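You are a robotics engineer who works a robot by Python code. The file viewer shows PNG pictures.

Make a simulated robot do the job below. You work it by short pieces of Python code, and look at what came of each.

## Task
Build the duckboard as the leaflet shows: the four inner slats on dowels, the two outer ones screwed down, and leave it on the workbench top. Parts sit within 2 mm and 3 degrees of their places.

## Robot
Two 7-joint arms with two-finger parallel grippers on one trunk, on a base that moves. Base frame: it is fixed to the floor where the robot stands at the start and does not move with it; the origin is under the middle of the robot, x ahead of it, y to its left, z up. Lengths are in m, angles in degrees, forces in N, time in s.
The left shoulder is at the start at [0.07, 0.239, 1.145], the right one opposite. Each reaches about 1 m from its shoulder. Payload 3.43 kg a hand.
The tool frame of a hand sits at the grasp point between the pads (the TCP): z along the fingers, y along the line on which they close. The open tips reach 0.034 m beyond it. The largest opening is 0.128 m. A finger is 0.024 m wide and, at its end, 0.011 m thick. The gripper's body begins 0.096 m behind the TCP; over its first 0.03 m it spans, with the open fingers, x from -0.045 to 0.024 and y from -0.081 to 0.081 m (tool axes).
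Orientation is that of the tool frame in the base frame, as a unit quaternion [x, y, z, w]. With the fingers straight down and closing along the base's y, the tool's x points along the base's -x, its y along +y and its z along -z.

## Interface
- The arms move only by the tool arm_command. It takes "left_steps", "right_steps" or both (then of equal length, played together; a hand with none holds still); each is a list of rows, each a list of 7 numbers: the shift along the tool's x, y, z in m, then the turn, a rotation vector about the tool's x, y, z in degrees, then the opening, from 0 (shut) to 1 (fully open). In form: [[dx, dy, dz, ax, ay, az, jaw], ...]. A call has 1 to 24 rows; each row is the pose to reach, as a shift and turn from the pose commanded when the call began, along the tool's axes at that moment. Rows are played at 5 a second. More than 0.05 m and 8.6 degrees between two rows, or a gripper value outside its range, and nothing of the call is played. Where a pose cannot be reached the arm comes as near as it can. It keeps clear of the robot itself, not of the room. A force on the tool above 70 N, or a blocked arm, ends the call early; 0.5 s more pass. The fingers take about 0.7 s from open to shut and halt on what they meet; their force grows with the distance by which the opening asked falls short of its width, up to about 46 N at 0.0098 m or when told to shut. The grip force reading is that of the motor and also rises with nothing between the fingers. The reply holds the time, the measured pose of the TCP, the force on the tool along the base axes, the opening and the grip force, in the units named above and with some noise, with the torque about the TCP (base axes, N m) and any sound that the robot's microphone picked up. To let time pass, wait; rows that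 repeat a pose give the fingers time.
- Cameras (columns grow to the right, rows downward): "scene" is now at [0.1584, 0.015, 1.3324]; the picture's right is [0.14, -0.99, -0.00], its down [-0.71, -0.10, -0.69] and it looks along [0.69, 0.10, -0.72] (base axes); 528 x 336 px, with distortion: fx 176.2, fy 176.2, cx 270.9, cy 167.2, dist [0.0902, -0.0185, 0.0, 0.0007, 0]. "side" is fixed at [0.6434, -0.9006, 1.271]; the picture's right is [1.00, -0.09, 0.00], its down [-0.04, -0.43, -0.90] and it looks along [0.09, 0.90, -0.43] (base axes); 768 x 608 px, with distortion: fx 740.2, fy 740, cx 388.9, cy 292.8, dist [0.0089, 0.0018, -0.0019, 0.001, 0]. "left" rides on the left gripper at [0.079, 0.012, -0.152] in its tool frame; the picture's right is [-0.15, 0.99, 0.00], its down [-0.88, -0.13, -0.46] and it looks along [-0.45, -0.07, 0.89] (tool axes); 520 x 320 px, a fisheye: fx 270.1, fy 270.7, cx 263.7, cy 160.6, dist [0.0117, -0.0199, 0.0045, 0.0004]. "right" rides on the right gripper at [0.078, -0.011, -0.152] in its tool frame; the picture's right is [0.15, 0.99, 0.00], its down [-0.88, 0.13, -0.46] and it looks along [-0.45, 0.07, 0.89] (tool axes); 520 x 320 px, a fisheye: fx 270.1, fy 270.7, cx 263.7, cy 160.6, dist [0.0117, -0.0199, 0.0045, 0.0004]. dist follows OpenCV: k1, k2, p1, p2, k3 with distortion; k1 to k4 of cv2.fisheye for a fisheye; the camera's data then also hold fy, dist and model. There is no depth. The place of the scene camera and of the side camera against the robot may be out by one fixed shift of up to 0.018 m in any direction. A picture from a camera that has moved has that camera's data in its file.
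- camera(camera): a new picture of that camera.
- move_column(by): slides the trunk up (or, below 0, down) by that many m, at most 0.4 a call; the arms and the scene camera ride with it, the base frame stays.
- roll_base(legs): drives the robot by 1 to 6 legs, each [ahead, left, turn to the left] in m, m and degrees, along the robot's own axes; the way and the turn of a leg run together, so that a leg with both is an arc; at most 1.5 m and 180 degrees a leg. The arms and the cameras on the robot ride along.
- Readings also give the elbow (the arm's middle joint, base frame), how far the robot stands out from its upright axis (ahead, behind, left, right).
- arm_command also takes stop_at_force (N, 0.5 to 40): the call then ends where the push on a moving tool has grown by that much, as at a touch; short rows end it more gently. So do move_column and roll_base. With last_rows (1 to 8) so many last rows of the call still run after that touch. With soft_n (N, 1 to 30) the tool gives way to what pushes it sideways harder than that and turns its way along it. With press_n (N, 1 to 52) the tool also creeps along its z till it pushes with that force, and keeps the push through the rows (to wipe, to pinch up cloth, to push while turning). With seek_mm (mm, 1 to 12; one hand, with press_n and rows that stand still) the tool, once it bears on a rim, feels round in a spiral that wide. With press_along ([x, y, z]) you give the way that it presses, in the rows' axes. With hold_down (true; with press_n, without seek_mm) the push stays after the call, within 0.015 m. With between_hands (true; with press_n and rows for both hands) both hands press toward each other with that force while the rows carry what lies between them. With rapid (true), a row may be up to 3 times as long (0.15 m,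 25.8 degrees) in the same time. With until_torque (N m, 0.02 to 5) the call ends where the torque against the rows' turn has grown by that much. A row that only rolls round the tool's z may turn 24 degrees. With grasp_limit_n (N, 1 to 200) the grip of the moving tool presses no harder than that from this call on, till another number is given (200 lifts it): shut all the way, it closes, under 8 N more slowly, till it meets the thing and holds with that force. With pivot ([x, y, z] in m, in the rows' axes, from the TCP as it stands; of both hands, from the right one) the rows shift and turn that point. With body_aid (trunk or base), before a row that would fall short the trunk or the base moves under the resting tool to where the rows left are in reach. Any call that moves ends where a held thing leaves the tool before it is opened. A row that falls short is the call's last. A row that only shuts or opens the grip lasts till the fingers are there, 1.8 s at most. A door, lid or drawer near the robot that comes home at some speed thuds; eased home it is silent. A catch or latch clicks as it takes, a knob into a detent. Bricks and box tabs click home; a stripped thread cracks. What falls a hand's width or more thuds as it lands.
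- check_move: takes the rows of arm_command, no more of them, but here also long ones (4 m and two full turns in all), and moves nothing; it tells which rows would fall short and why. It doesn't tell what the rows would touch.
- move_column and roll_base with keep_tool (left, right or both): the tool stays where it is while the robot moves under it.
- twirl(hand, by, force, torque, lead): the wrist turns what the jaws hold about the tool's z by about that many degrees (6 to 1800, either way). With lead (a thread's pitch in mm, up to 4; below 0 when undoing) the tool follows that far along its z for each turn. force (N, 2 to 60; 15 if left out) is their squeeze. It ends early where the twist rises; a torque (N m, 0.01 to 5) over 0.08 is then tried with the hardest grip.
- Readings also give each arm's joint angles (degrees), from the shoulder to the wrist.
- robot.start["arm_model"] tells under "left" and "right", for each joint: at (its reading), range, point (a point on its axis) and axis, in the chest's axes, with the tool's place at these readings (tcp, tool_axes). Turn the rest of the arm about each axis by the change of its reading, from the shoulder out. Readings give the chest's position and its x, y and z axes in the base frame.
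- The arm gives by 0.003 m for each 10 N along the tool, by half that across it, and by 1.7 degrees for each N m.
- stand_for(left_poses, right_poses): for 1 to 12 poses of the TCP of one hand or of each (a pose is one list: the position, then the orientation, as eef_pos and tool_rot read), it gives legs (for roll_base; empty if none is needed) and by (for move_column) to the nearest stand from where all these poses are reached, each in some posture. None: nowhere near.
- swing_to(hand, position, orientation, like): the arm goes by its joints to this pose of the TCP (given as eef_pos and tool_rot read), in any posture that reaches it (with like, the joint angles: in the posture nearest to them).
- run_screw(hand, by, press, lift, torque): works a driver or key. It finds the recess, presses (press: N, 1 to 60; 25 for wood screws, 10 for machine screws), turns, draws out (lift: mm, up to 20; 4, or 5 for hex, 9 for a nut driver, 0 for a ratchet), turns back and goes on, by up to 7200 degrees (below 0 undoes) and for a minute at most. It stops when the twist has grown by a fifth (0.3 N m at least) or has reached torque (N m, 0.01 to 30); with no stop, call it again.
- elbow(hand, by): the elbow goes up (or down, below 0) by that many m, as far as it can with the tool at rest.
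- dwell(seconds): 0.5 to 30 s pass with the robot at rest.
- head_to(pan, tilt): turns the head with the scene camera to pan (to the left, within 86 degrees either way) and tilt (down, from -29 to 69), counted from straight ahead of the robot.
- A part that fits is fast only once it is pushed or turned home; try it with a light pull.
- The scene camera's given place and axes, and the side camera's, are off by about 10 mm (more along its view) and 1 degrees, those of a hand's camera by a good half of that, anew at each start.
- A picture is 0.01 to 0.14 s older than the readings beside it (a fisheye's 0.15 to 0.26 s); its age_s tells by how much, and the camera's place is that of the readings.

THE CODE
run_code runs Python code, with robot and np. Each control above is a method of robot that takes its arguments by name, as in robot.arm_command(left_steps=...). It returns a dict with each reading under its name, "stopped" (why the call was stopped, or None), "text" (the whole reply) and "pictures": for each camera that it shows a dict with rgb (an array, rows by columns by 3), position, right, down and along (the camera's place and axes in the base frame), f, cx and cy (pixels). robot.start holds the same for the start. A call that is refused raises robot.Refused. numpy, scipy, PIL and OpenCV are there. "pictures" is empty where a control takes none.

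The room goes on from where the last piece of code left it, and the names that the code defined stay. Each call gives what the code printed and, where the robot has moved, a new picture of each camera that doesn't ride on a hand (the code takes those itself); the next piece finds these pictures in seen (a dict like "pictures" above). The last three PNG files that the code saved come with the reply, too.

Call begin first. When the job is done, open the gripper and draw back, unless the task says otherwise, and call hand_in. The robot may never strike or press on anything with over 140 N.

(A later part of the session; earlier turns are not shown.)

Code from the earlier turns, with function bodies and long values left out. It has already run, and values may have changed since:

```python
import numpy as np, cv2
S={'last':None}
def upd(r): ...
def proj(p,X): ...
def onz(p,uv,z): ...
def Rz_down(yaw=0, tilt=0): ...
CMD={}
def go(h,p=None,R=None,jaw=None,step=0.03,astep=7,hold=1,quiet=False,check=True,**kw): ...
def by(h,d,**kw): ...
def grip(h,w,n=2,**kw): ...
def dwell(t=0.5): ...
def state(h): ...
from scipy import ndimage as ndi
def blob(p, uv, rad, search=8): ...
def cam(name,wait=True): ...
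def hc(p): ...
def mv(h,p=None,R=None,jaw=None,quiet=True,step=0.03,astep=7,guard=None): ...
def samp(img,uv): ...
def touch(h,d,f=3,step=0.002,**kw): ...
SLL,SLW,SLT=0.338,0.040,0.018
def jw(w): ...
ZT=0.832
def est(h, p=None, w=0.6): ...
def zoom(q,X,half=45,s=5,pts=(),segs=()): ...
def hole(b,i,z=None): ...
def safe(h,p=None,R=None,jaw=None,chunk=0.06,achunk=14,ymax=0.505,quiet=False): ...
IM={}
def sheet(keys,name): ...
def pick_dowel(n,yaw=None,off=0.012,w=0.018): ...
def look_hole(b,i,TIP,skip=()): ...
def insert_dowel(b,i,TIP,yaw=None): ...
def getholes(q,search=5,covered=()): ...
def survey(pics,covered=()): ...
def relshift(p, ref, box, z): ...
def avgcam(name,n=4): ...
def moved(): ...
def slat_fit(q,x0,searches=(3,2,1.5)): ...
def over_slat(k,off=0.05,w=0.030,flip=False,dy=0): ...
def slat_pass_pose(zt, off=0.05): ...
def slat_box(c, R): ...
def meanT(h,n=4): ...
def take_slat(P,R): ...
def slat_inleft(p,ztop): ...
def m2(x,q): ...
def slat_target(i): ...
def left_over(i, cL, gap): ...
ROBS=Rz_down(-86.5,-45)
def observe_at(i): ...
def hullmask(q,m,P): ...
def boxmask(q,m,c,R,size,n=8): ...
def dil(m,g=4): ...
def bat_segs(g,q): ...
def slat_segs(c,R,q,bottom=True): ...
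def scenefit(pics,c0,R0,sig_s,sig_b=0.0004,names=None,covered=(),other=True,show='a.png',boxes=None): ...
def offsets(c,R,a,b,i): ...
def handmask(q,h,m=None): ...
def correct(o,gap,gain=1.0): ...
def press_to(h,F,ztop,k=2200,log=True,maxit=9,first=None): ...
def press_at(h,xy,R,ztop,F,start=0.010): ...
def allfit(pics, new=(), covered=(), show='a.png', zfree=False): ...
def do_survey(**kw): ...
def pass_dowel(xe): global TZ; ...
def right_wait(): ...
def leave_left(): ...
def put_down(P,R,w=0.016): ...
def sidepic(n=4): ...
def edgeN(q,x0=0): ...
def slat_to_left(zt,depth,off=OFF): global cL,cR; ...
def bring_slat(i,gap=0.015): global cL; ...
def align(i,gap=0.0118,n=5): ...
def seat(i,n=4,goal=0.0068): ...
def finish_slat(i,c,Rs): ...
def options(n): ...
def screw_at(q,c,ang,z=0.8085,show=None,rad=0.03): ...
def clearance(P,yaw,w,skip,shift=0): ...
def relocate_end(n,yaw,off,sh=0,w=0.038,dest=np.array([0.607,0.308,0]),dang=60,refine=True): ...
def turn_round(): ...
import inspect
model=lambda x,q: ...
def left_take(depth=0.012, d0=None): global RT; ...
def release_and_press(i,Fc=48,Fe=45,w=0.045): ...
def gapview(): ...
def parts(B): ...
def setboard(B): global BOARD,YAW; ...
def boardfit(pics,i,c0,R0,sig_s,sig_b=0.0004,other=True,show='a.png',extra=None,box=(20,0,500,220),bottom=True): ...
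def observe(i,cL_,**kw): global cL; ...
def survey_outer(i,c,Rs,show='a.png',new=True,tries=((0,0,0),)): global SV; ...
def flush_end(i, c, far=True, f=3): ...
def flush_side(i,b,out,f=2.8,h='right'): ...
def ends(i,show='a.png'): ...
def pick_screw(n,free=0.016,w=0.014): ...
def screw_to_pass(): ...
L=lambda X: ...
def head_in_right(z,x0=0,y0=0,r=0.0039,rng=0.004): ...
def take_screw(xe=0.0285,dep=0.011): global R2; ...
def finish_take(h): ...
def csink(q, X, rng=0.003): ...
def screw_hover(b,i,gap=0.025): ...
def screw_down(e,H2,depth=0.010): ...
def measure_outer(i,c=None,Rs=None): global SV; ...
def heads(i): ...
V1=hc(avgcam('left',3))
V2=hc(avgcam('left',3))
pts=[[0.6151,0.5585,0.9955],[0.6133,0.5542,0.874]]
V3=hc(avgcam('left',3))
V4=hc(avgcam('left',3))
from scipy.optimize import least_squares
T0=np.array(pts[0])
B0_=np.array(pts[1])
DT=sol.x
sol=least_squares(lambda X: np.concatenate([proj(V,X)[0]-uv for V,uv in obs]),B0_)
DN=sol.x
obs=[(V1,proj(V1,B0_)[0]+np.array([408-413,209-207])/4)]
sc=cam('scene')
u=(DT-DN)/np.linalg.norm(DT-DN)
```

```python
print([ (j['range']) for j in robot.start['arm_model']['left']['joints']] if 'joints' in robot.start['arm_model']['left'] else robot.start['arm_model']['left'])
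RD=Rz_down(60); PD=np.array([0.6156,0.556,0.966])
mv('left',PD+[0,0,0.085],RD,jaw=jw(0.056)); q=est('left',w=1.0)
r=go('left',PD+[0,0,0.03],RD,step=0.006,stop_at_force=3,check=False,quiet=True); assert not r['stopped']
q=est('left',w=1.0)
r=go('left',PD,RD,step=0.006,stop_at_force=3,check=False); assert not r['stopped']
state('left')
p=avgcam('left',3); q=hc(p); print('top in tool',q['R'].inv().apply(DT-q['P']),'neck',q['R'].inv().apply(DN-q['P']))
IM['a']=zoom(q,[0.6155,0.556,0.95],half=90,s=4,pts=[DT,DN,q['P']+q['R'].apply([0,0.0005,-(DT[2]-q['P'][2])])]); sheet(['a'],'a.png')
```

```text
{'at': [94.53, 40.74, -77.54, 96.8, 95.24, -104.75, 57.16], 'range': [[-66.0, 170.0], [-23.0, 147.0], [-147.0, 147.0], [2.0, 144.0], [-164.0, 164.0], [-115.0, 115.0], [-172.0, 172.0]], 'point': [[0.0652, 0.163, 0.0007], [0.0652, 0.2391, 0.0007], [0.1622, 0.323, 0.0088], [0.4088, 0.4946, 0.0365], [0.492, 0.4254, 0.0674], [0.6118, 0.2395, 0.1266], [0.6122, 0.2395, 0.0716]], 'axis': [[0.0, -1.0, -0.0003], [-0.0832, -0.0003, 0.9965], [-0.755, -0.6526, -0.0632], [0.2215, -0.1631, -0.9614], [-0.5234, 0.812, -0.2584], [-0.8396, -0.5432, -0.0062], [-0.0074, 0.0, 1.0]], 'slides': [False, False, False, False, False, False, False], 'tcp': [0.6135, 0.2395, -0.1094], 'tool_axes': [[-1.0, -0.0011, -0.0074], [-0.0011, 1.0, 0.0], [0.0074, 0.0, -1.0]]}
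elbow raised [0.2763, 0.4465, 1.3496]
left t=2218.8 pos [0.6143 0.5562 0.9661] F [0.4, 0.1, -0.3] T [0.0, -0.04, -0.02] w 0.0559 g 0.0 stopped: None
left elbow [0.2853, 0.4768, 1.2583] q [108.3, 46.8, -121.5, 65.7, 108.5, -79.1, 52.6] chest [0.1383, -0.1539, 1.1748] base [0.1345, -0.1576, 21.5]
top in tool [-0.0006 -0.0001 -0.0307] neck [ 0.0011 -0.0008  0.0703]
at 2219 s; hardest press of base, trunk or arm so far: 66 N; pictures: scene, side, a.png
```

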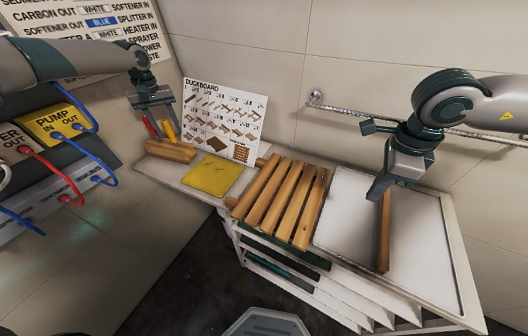

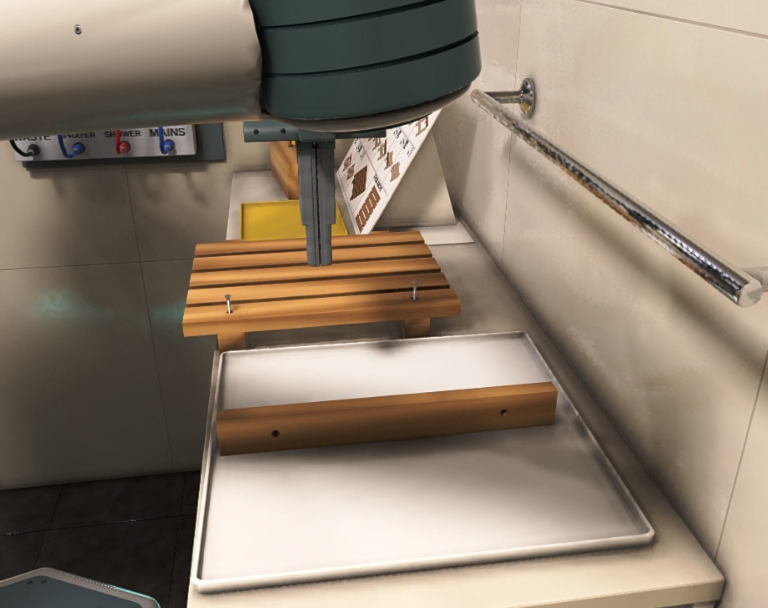

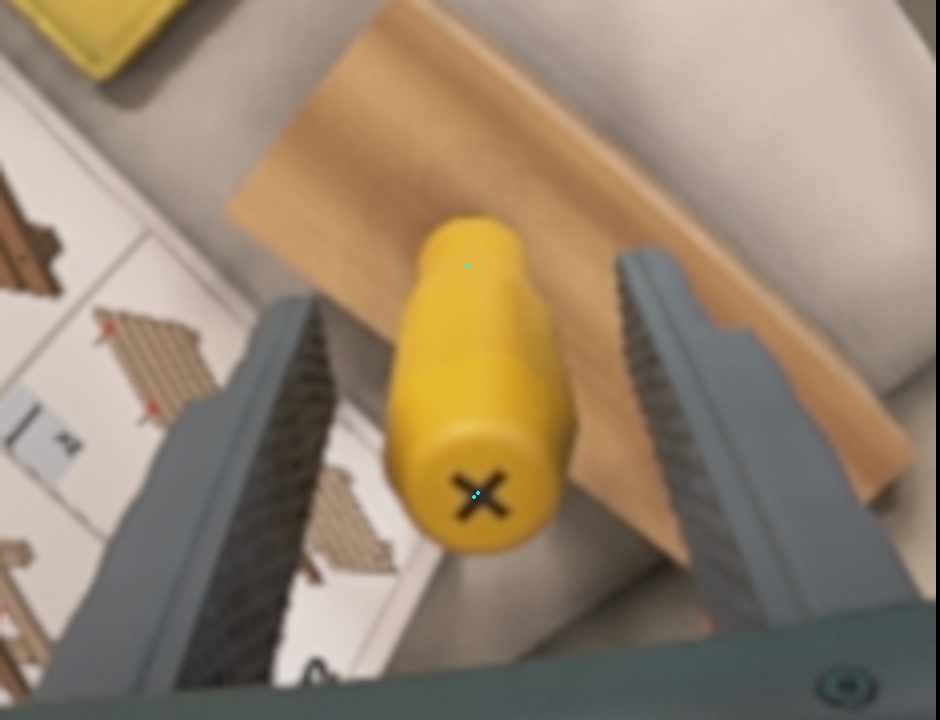

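```python
r=grip('left',0,n=4,grasp_limit_n=200)
PDG=(CMD['left'][0].copy(),CMD['left'][1]); qD=hc(cam('left'))
r=go('left',CMD['left'][0]+[0,0,0.03],step=0.004,stop_at_force=8,check=False,hold=3); print(r.get('left_mean force'))
assert not r['stopped']
r=go('left',CMD['left'][0]+[0,0,0.075],step=0.008,stop_at_force=8,check=False,hold=3); print(r.get('left_mean force')); state('left')
sc=cam('scene'); q=hc(avgcam('left',2))
IM['a']=zoom(sc,[0.614,0.556,0.98],half=45,s=7); IM['b']=zoom(q,q['P']+[0,0,-0.03],half=90,s=3.5); sheet(['a','b'],'a.png')
```

```text
left t=2220.8 pos [0.6148 0.5559 0.9657] F [-1.4, 0.7, 0.9] T [-0.08, -0.04, -0.02] w 0.03 g 45.8 stopped: None
left t=2223.7 pos [0.6147 0.5555 0.9954] F [-0.9, 0.1, -1.4] T [-0.01, 0.01, 0.02] w 0.03 g 45.9 stopped: None
[0.21, 0.21, -1.11]
left t=2227.5 pos [0.616  0.5557 1.0716] F [-0.2, 0.4, -0.6] T [-0.02, -0.01, 0.02] w 0.03 g 46.1 stopped: None
[-0.09, -0.18, -0.92]
left elbow [0.2862, 0.4652, 1.3048] q [115.6, 44.8, -119.8, 61.5, 110.6, -89.0, 50.5] chest [0.1395, -0.1544, 1.1782] base [0.1345, -0.1576, 21.5]
at 2229 s; hardest press of base, trunk or arm so far: 66 N; pictures: scene, side, a.png
```

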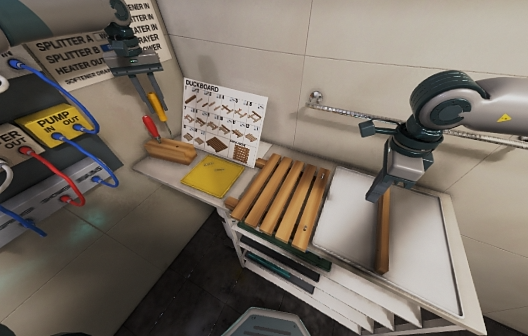

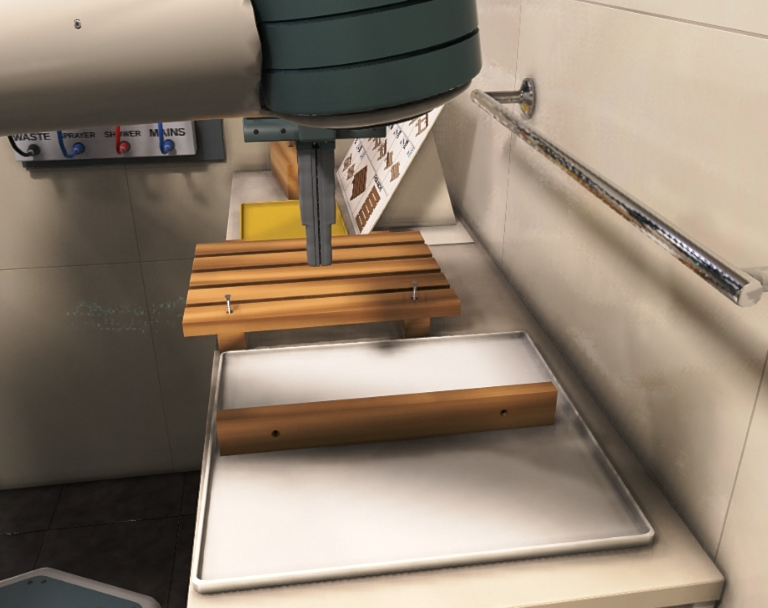

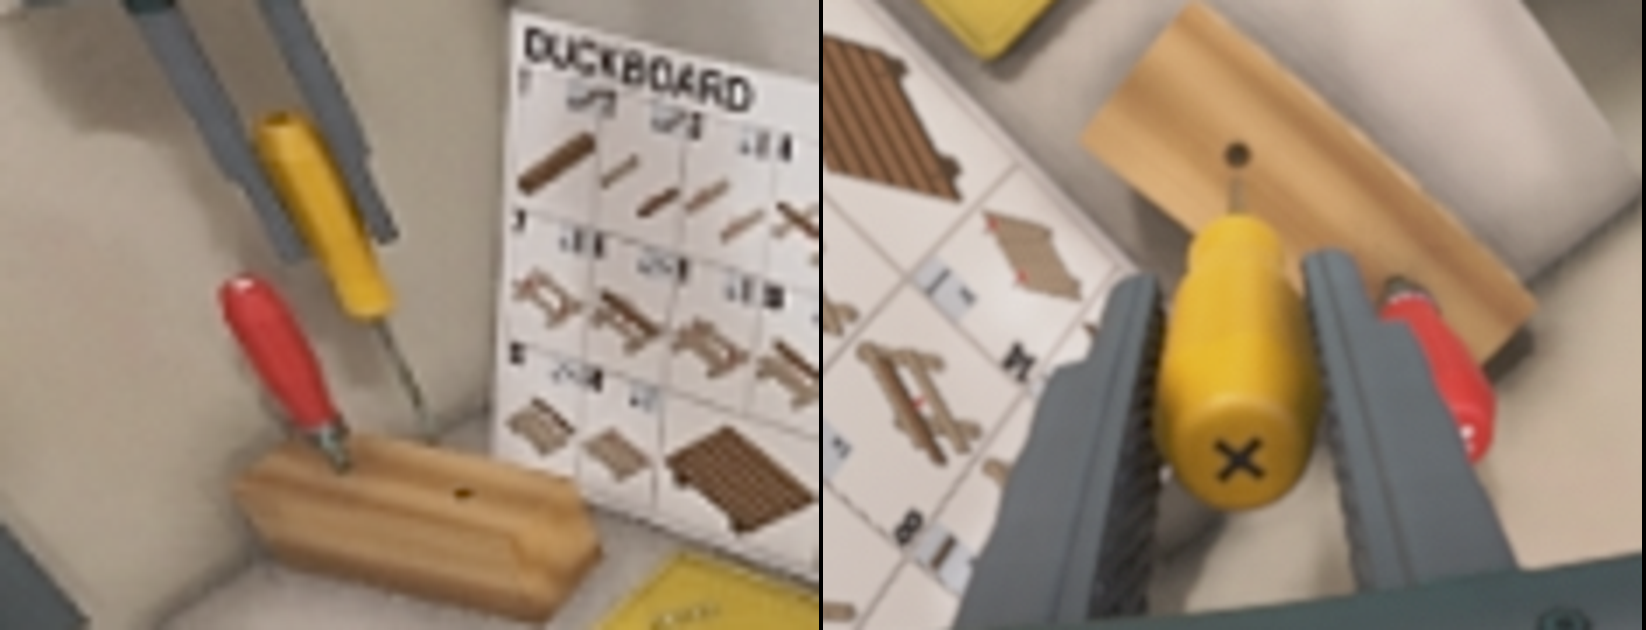

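```python
print(ROBS.as_matrix().round(2), hc(cam('left'))['P'])
q=hc(avgcam('left',3)); X=np.array([0.615,0.5548,0.874]); r_=blob(q,proj(q,X)[0],0.004/0.37*270,5); print(r_, onz(q,r_[0],0.874)); DH=onz(q,r_[0],0.874)[0]
mv('left',[0.62,0.40,1.08],Rz_down(45)); mv('left',[0.62,0.2,1.08],Rz_down(20)); mv('left',[0.62,-0.02,1.06],Rz_down(0)); state('left')
mv('right',[0.65,-0.2,0.97],ROBS); mv('right',[0.65,-0.13,0.93],ROBS); state('right')
qr=hc(avgcam('right',3)); ql=hc(avgcam('left',2)); s=sidepic()
pts=[ql['P']+ql['R'].apply([0,0,z]) for z in (0.08,0.10,0.12,0.14,0.15,0.16,0.17)]
IM['a']=zoom(qr,pts[3],half=60,s=5,pts=pts); IM['b']=zoom(s,pts[3],half=60,s=5,pts=pts); sheet(['a','b'],'a.png')
```

```text
[[-0.04  1.   -0.04]
 [ 0.71  0.06  0.71]
 [ 0.71  0.   -0.71]] [0.6168 0.556  1.0708]
(array([264.9903,  85.7128]), np.float64(0.26907601219267346), np.float64(0.03789105253686809)) [[0.6139 0.5558 0.874 ]]
left elbow [0.4545, 0.267, 1.371] q [117.6, 8.9, -104.3, 103.2, 115.1, -75.6, 66.2] chest [0.14, -0.1562, 1.1759] base [0.1345, -0.1576, 21.5]
right elbow [0.6136, -0.6322, 1.1453] q [82.0, 66.0, -94.8, 132.3, -95.5, 38.3, -7.3] chest [0.1402, -0.157, 1.1742] base [0.1345, -0.1576, 21.5]
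at 2248 s; hardest press of base, trunk or arm so far: 66 N; pictures: scene, side, a.png
```

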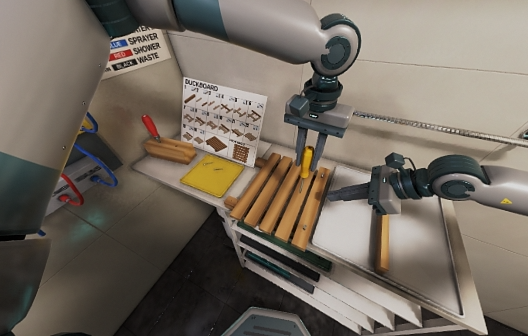

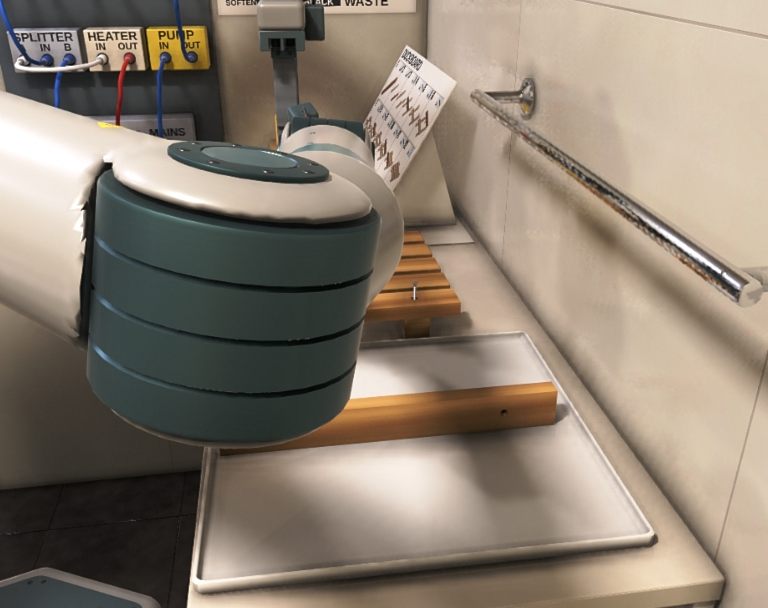

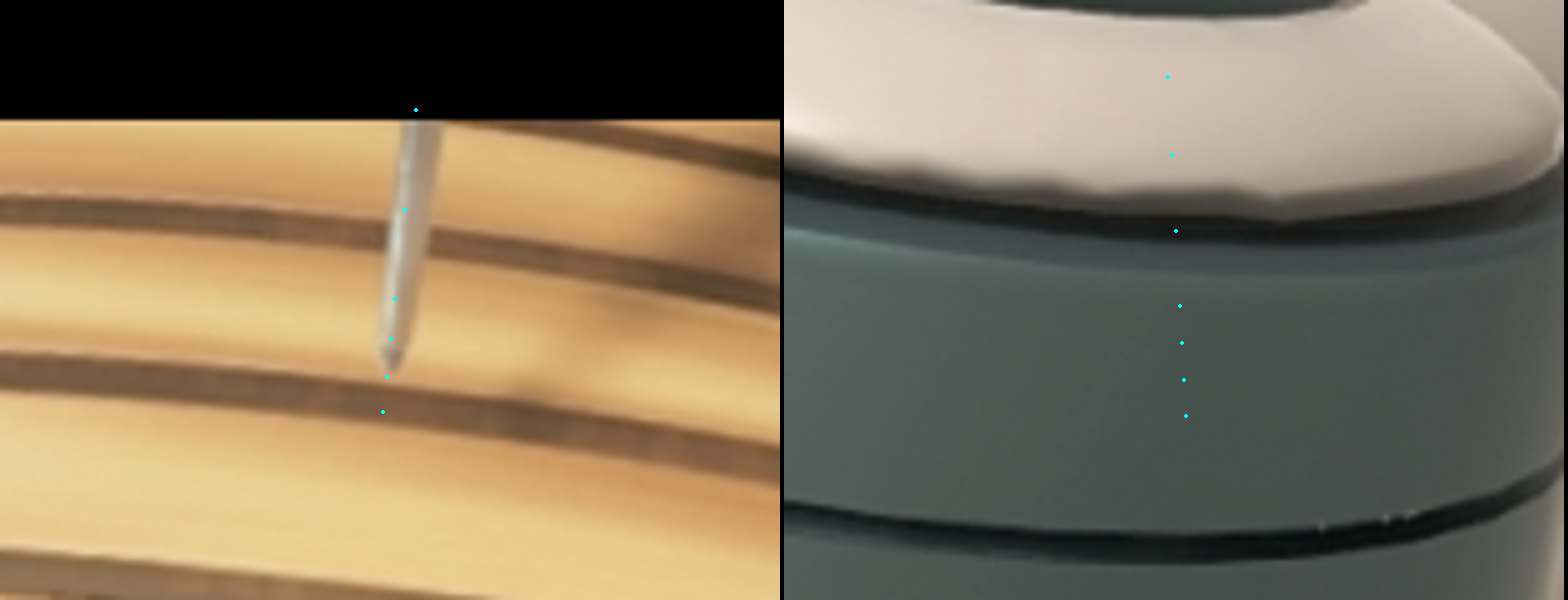

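```python
def shaft(q,ql,zs=(0.125,0.135,0.145,0.15)):
    # sideways offset of the shaft from the left tool's z axis, as seen by q
    out=[]
    for z in zs:
        X=ql['P']+ql['R'].apply([0,0,z]); ax=ql['R'].apply([0,0,1]); v=np.cross(ax,X-q['position']); v/=np.linalg.norm(v)
        ts=np.arange(-0.009,0.009,0.0001); Pt=np.array([[X+v*t+ax*w for w in(-0.004,-0.002,0,0.002,0.004)] for t in ts])
        I=samp(q['rgb'].astype(float),proj(q,Pt.reshape(-1,3)).reshape(len(ts),5,2)).mean(1)
        g=np.linalg.norm(ndi.gaussian_filter1d(I,3,axis=0,order=1),axis=1); k=29
        sc=np.sqrt(g[2*k:]*g[:-2*k]); out.append(ts[k+sc.argmax()])
    return np.array(out),ql['R'].inv().apply(v)
res=[]
for k,yaw in enumerate((0,90,-90,-180)):
    mv('left',[0.62,-0.02,1.06],Rz_down(yaw if yaw!=-90 else 0),guard=False); mv('left',[0.62,-0.02,1.06],Rz_down(yaw),guard=False)
    qr=hc(avgcam('right',3)); ql=hc(avgcam('left',2)); o_,v=shaft(qr,ql); print(yaw,(o_*1000).round(2),v.round(2),S['last']['left_joint angles']); res.append((np.median(o_),v))
    pts=[ql['P']+ql['R'].apply([0,0,z]) for z in (0.12,0.14,0.15,0.16)]; IM[str(k)]=zoom(qr,pts[2],half=25,s=7,pts=pts)
sheet(['0','1','2','3'],'a.png')
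A=np.array([[v[0],v[1],1] for _,v in res]); print(np.linalg.lstsq(A,np.array([o for o,_ in res]),rcond=None)[0]*1000)
mv('left',[0.62,-0.02,1.06],Rz_down(-90),guard=False); mv('left',[0.62,-0.02,1.06],Rz_down(0),guard=False)
```

```text
0 [1.3 1.2 1.1 0.6] [-0.99  0.1  -0.  ] [117.8, 9.2, -104.2, 103.1, 115.3, -75.9, 65.9]
90 [0.5 0.3 0.4 0.2] [-0.11 -0.99  0.  ] [128.7, 5.0, -118.0, 103.9, 125.9, -62.8, 148.3]
-90 [2.5 2.6 2.4 2.2] [ 0.11  0.99 -0.  ] [108.5, 10.7, -93.5, 103.7, 107.5, -85.8, -19.7]
-180 [1.9 2.2 2.1 1.9] [ 0.99 -0.1   0.  ] [102.0, 10.7, -85.7, 103.5, 103.0, -93.6, -107.8]
[0.5289 0.9974 1.488 ]
at 2274 s; hardest press of base, trunk or arm so far: 66 N; pictures: scene, side, a.png
```

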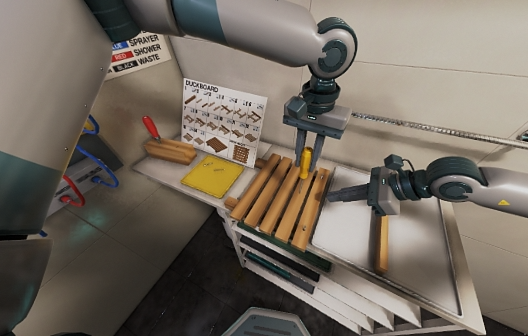

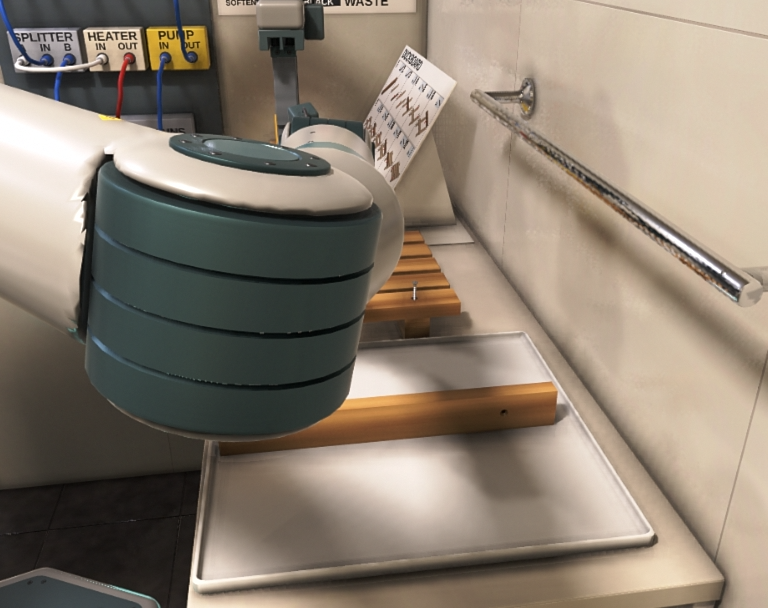

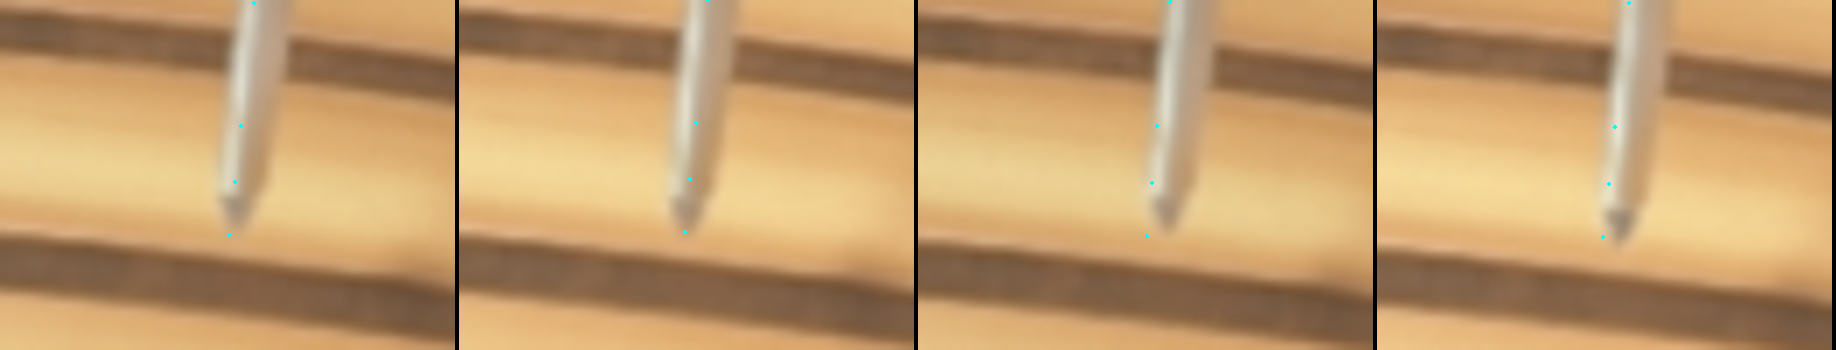

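```python
DTIP=np.array([0.0005,0.001,0.160])
def hold(xy,F=25,R=None):
    R=ROBS if R is None else R
    C=np.r_[xy[:2],ZT+SLT]; P=C-R.apply([-0.012,0,0.034])
    mv('right',P+[0,0,0.03],R,jaw=0); mv('right',P+[0,0,0.006],R); est('right',w=1.0)
    r=touch('right',[0,0,-0.014],f=3,step=0.0015); assert r['stopped']
    along=CMD['right'][1].inv().apply([0,0,-1.0])
    r=robot.arm_command(right_steps=[[0,0,0,0,0,0,0]]*6,press_n=F,press_along=[float(a) for a in along],hold_down=True); upd(r)
    print(r['text'][:400]); return r
import inspect
r=hold(slat_target(0)[0]); print(dwell()['right_mean force'])
def head_seen(q,X,r=0.004,rng=0.004):
    I=q['rgb'].astype(float); G=(I[...,2]/(I[...,0]+10)*100)[...,None]
    th=np.linspace(0,2*np.pi,24,endpoint=False); xs=np.arange(-rng,rng,0.0002); Sx=np.zeros((len(xs),len(xs)))
    for a,x in enumerate(xs):
        C=np.array([[[X[0]+x+rr*np.cos(t),X[1]+y+rr*np.sin(t),X[2]] for t in th] for y in xs for rr in (r-0.0012,r+0.0012)])
        V=samp(G,proj(q,C.reshape(-1,3)).reshape(len(xs)*2,24,2)).reshape(len(xs),2,24); Sx[a]=np.clip(V[:,0]-V[:,1],-10,25).mean(1)
    a,b=np.unravel_index(Sx.argmax(),Sx.shape); return np.array([X[0]+xs[a],X[1]+xs[b],X[2]]),Sx.max()
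def ring(X,r=0.004): return [X+r*np.array([np.cos(t),np.sin(t),0]) for t in np.linspace(0,2*np.pi,10,endpoint=False)]
def aim_look(H):
    ql=hc(avgcam('left',3)); qr=hc(avgcam('right',3)); T=ql['P']+ql['R'].apply(DTIP)
    Hl,s1=head_seen(ql,H); Hr,s2=head_seen(qr,H)
    IM['a']=zoom(ql,H,half=18,s=12,pts=ring(Hl)+[T]); IM['b']=zoom(qr,H+[0,0,0.005],half=27,s=8,pts=ring(Hr)+[T,T+[0,0,0.02]]); sheet(['a','b'],'a.png')
    print('left: head-tip',((Hl-T)*1000).round(2),round(s1,1),' right: head-tip',((Hr-T)*1000).round(2),round(s2,1)); return Hl-T,Hr-T
H=hole('N',0,ZT+SLT+0.0215); RS=Rz_down(57)
mv('left',H+[0,0,0.04]-RS.apply(DTIP),RS,guard=False); mv('left',H+[0,0,0.018]-RS.apply(DTIP),RS,guard=False); state('left')
el,er=aim_look(H); print(dwell()['right_mean force'])
```

```text
>> stopped in row 7 (right hand): force
clock: 2279.2
left_eef_pos: [0.6183, -0.0198, 1.0592]
left_tool_rot: [0.002, 1.0, 0.0, 0.0]
left_wrist_force: [-0.3, -0.2, -1.4]
left_mean force: [-0.08, -0.09, -0.74]
left_wrist_torque: [-0.01, 0.02, -0.02]
left_width: 0.0271
left_gripper_force: 45.2
left_joint angles: [116.6, 9.4, -103.5, 103.4, 114.2, -76.2, 66.0]
left_elbow: [0.4567, 0.2716, 1.3631]
right_eef_pos: [0.6528, -0.0787, 0.8819]
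rig
[-0.37, -0.29, 25.63]
left elbow [0.4355, 0.2152, 1.435] q [127.8, 3.5, -110.1, 116.1, 120.6, -61.2, 133.0] chest [0.1379, -0.1574, 1.1797] base [0.1345, -0.1576, 21.5]
left: head-tip [  0.26  -2.08 -18.57] 20.8  right: head-tip [ -0.54  -0.48 -18.57] 24.8
[-0.14, 0.09, 24.61]
at 2285 s; hardest press of base, trunk or arm so far: 66 N; pictures: scene, side, a.png
```

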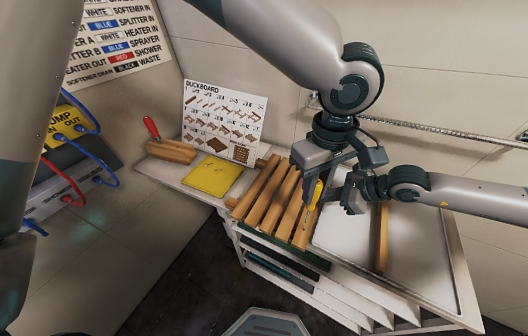

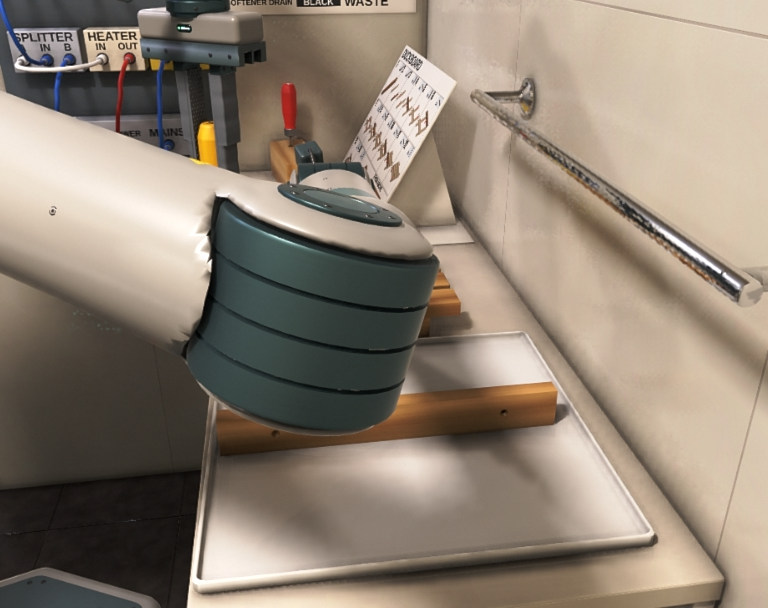

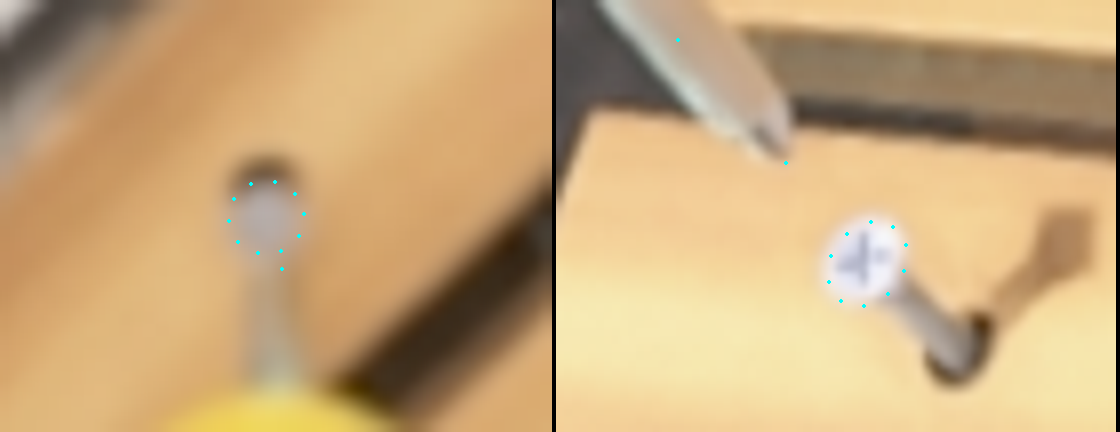

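```python
DTIP=np.array([0.0005,-0.0002,0.1595])
by('left',RS.apply([0.0009,0,0])+[0,0,-0.0125],check=False,quiet=True,step=0.004)
el,er=aim_look(H); print(S['last']['left_width'])
```

```text
left: head-tip [-0.94 -1.26 -7.07] 19.0  right: head-tip [-0.94  0.34 -7.07] 25.0
0.0271
at 2287 s; hardest press of base, trunk or arm so far: 66 N; pictures: scene, side, a.png
```

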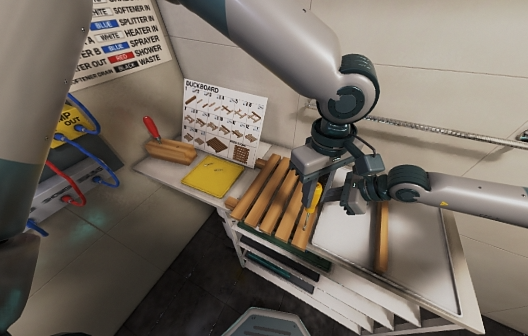

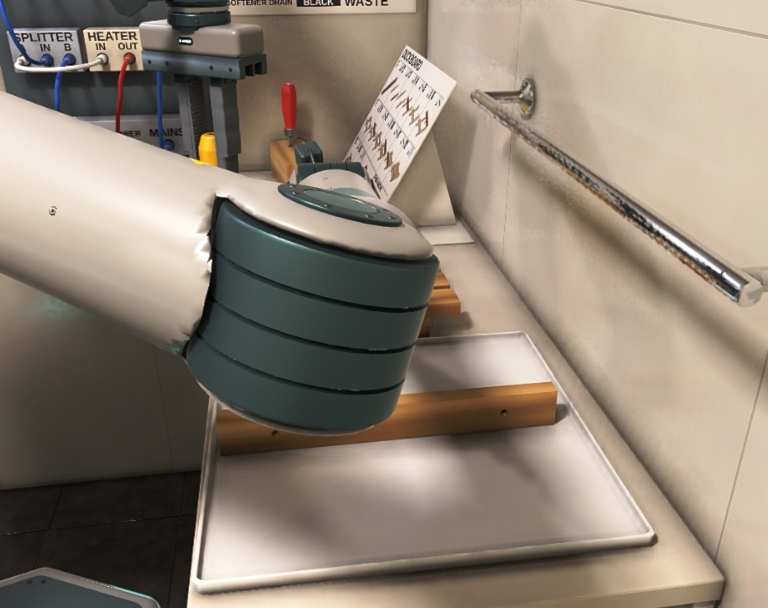

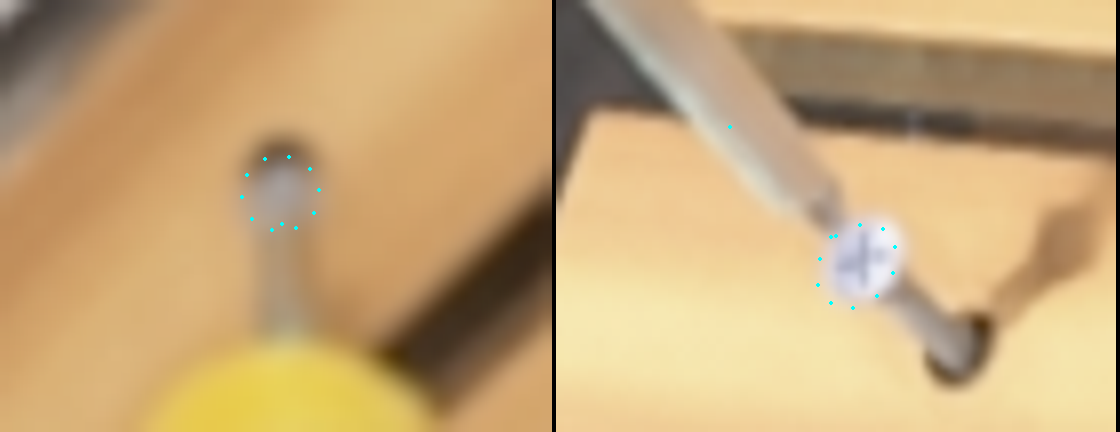

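```python
r=robot.run_screw(hand='left',by=720,press=25,lift=4); upd(r); print(r['text'])
def screwlook(b,i):
    qr=hc(avgcam('right',3)); H=hole(b,i,ZT+SLT); IM['a']=zoom(qr,H+[0,0,0.012],half=40,s=7,pts=[H+[0,0,z] for z in (0,0.005,0.01,0.015,0.02)])
    ql=hc(avgcam('left',2)); IM['b']=zoom(ql,ql['P']+ql['R'].apply([0,0,0.02]),half=80,s=3.5); sheet(['a','b'],'a.png')
screwlook('N',0)
```

```text
clock: 2342.8
left_eef_pos: [0.5368, -0.0725, 1.0284]
left_tool_rot: [0.996, -0.092, 0.003, 0.003]
left_wrist_force: [0.8, -0.7, -0.3]
left_wrist_torque: [-0.2, -0.16, 0.06]
left_width: 0.0268
left_gripper_force: 44.2
left_joint angles: [96.8, 6.7, -82.4, 117.8, 99.4, -93.8, -100.4]
left_elbow: [0.4997, 0.2694, 1.2344]
right_eef_pos: [0.6539, -0.0781, 0.8819]
right_tool_rot: [0.628, 0.673, 0.27, -0.284]
right_wrist_force: [0.2, 0.3, 24.2]
right_still pressing with: 25
right_wrist_torque: [0.39, 0.01, -0.02]
right_width: 0.0001
right_gripper_force: 0.0
right_joint angles: [74.5, 57.3, -94.7, 126.8, -107.0, 35.0, -1.4]
right_elbow: [0.6476, -0.5809, 1.1078]
trunk travel left (down, up): [-0.66, 0.28]
robot x, y, heading: [0.1346, -0.1576, 21.5]
stands out: [0.572, 0.299, 0.329, 0.655]
chest position: [0.1381, -0.1569, 1.1799]
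chest axes: [[0.9294, 0.3691, -0.0021], [-0.3691, 0.9294, 0.0013], [0.0024, -0.0004, 1.0]]
head pan, tilt: [8.0, 46.1]
hardest press of base, trunk or arm so far: 66 N
stops so far: 1
turned: 717.0
at 2344 s; hardest press of base, trunk or arm so far: 66 N; pictures: scene, side, a.png
```

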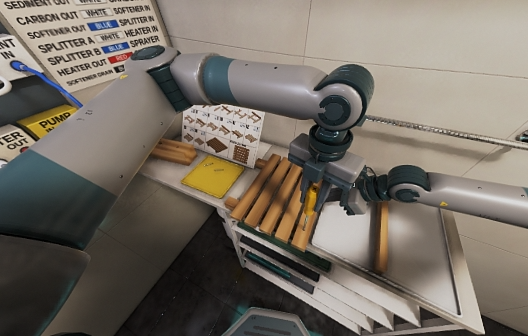

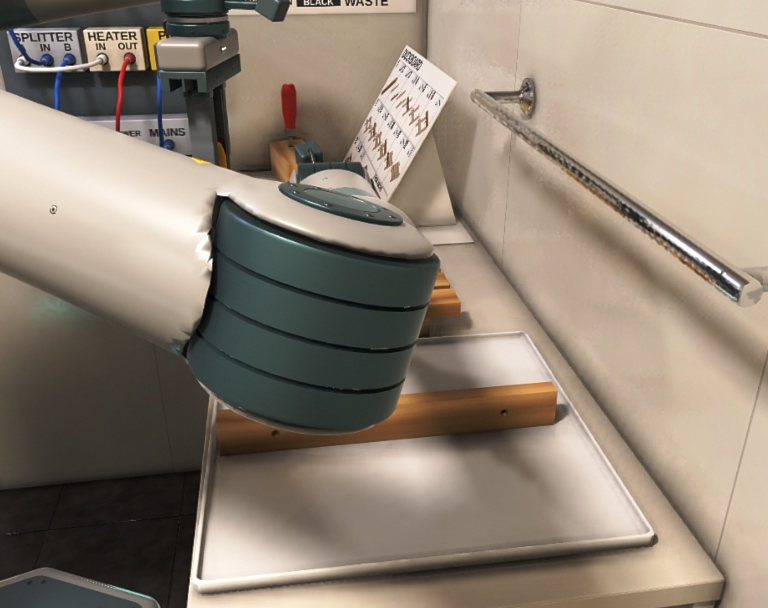

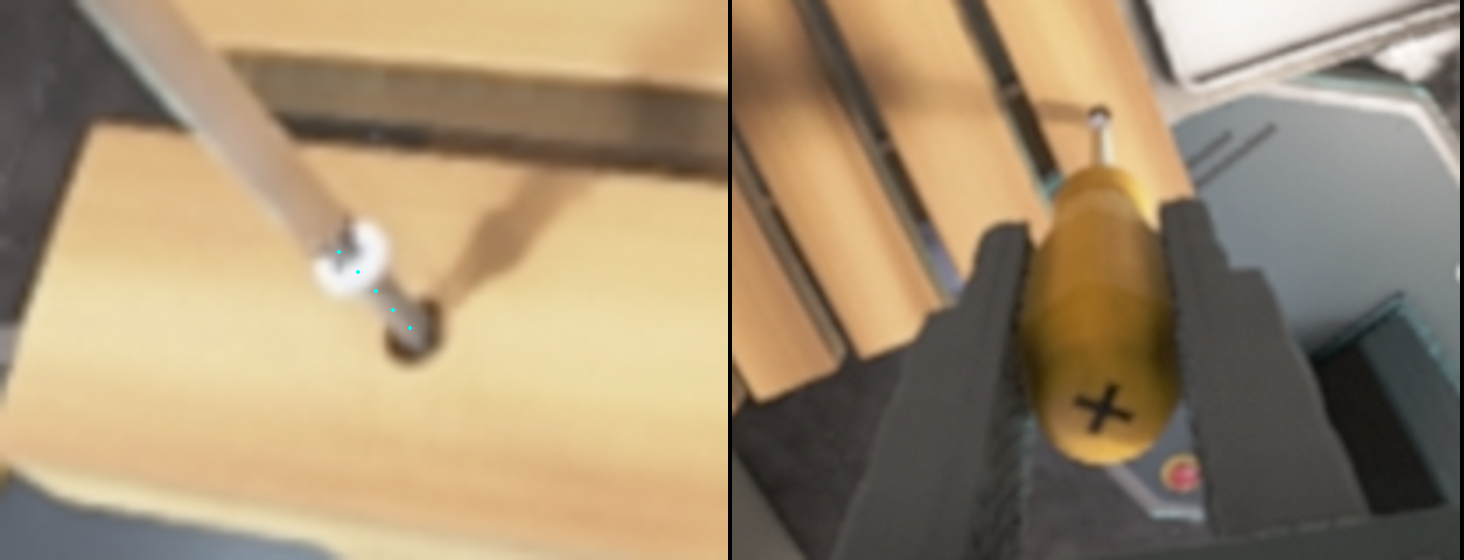

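```python
def drive(by=3600,press=25,**kw):
    r=robot.run_screw(hand='left',by=by,press=press,lift=4,**kw); upd(r); t=r['text']; k=t.find('stops so far')
    print(r['clock'],r['left_eef_pos'],r['left_wrist_force'],r['left_width'],r['left_elbow'],'right',r['right_wrist_force'],'|',t[k:].replace('\n','; '),'| stopped:',r['stopped']); return r
r=drive(); screwlook('N',0)
```

```text
2397.8 [0.5366, -0.0724, 1.026] [-0.2, -0.1, -1.7] 0.0268 [0.4993, 0.2607, 1.2596] right [0.5, 0.3, 24.2] | stops so far: 1; turned: 995.0 | stopped: None
at 2399 s; hardest press of base, trunk or arm so far: 66 N; pictures: scene, side, a.png
```

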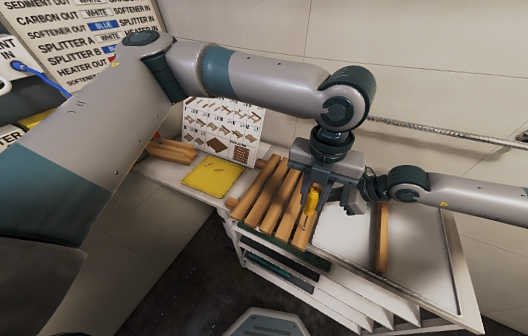

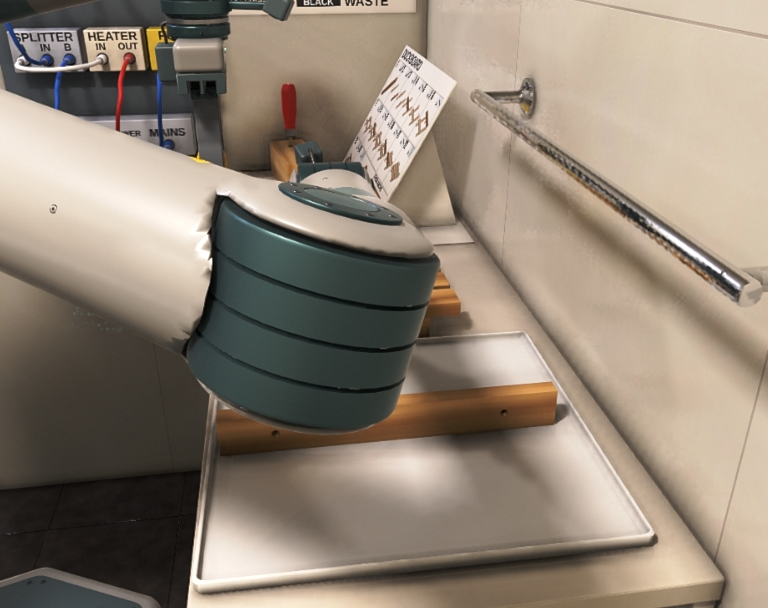

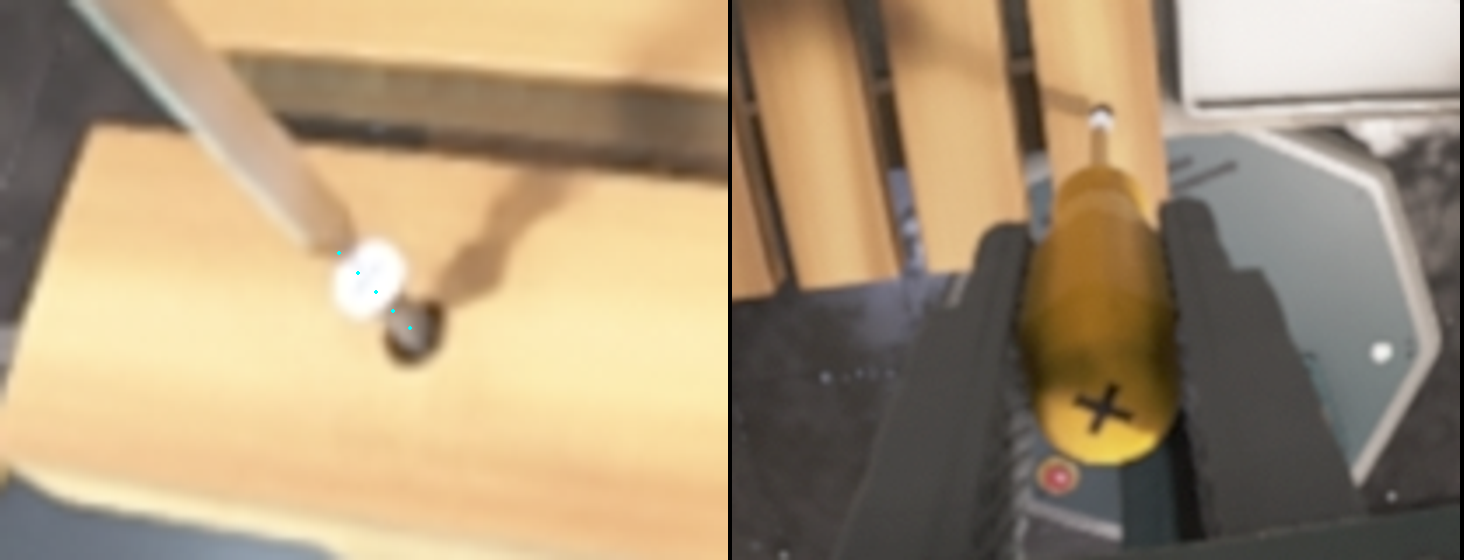

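```python
for k in range(2):
    r=drive()
    if r['stopped'] or len(r['text'].split('turned:')[1].strip().split('\n'))>1: break
screwlook('N',0)
```

```text
2447.2 [0.5362, -0.0716, 1.02] [-0.2, 0.9, -1.1] 0.0266 [0.4982, 0.2685, 1.2516] right [1.4, 0.3, 23.2] | stops so far: 1; turned: 815.0 | stopped: None
2492.4 [0.5367, -0.072, 1.0166] [0.3, -0.3, -1.0] 0.0266 [0.4984, 0.2671, 1.2392] right [-0.1, 1.1, 24.1] | stops so far: 1; turned: 724.0 | stopped: None
at 2493 s; hardest press of base, trunk or arm so far: 66 N; pictures: scene, side, a.png
```

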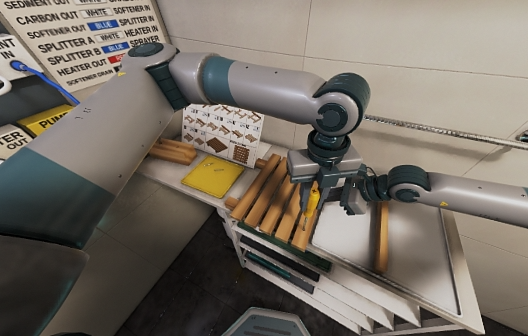

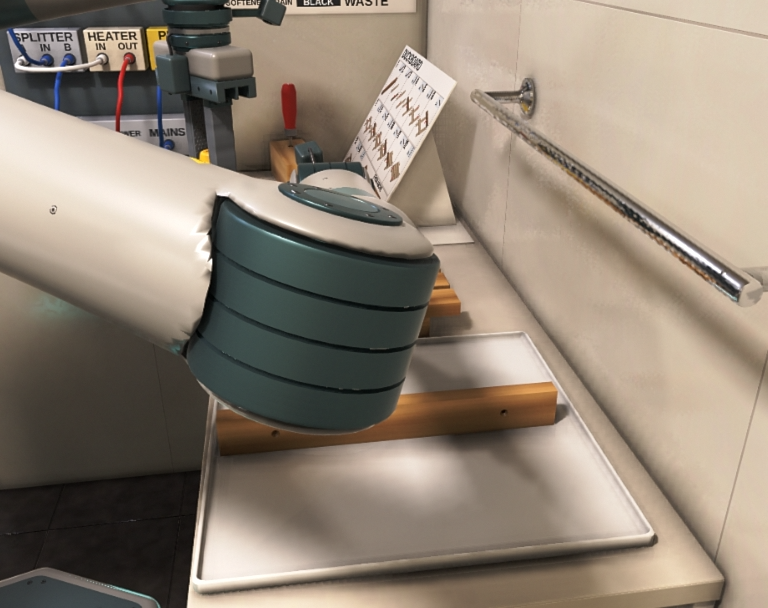

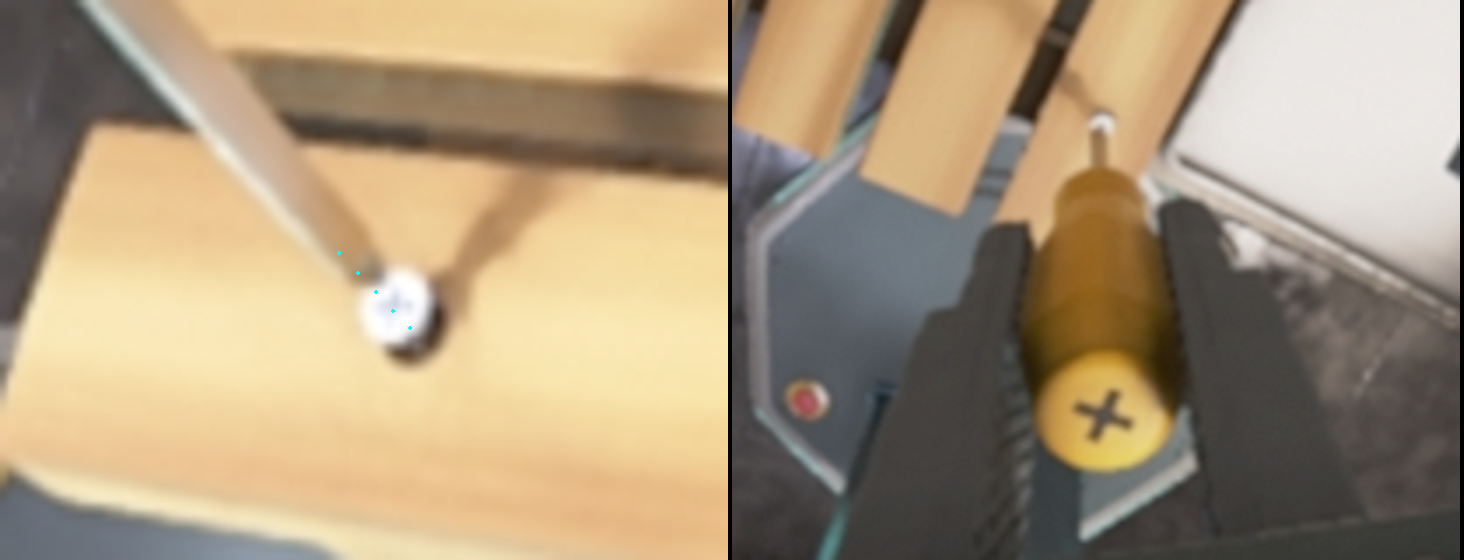

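```python
for k in range(2):
    r=drive()
    if r['stopped'] or len(r['text'].split('turned:')[1].strip().split('\n'))>1: break
screwlook('N',0)
```

```text
2546.1 [0.537, -0.0724, 1.0141] [0.8, -0.1, -0.7] 0.0266 [0.5023, 0.2643, 1.2373] right [0.6, 0.4, 24.2] | stops so far: 1; turned: 817.0 | stopped: None
2588.2 [0.5378, -0.0734, 1.0063] [-0.1, 0.6, 2.2] 0.0266 [0.5016, 0.2619, 1.2502] right [-0.5, 0.2, 24.8] | stops so far: 1; turned: 493.0; stopped: the bit climbs out: the screw is home, or wants a harder push | stopped: the bit climbs out: the screw is home, or wants a harder push
at 2589 s; hardest press of base, trunk or arm so far: 66 N; pictures: scene, side, a.png
```

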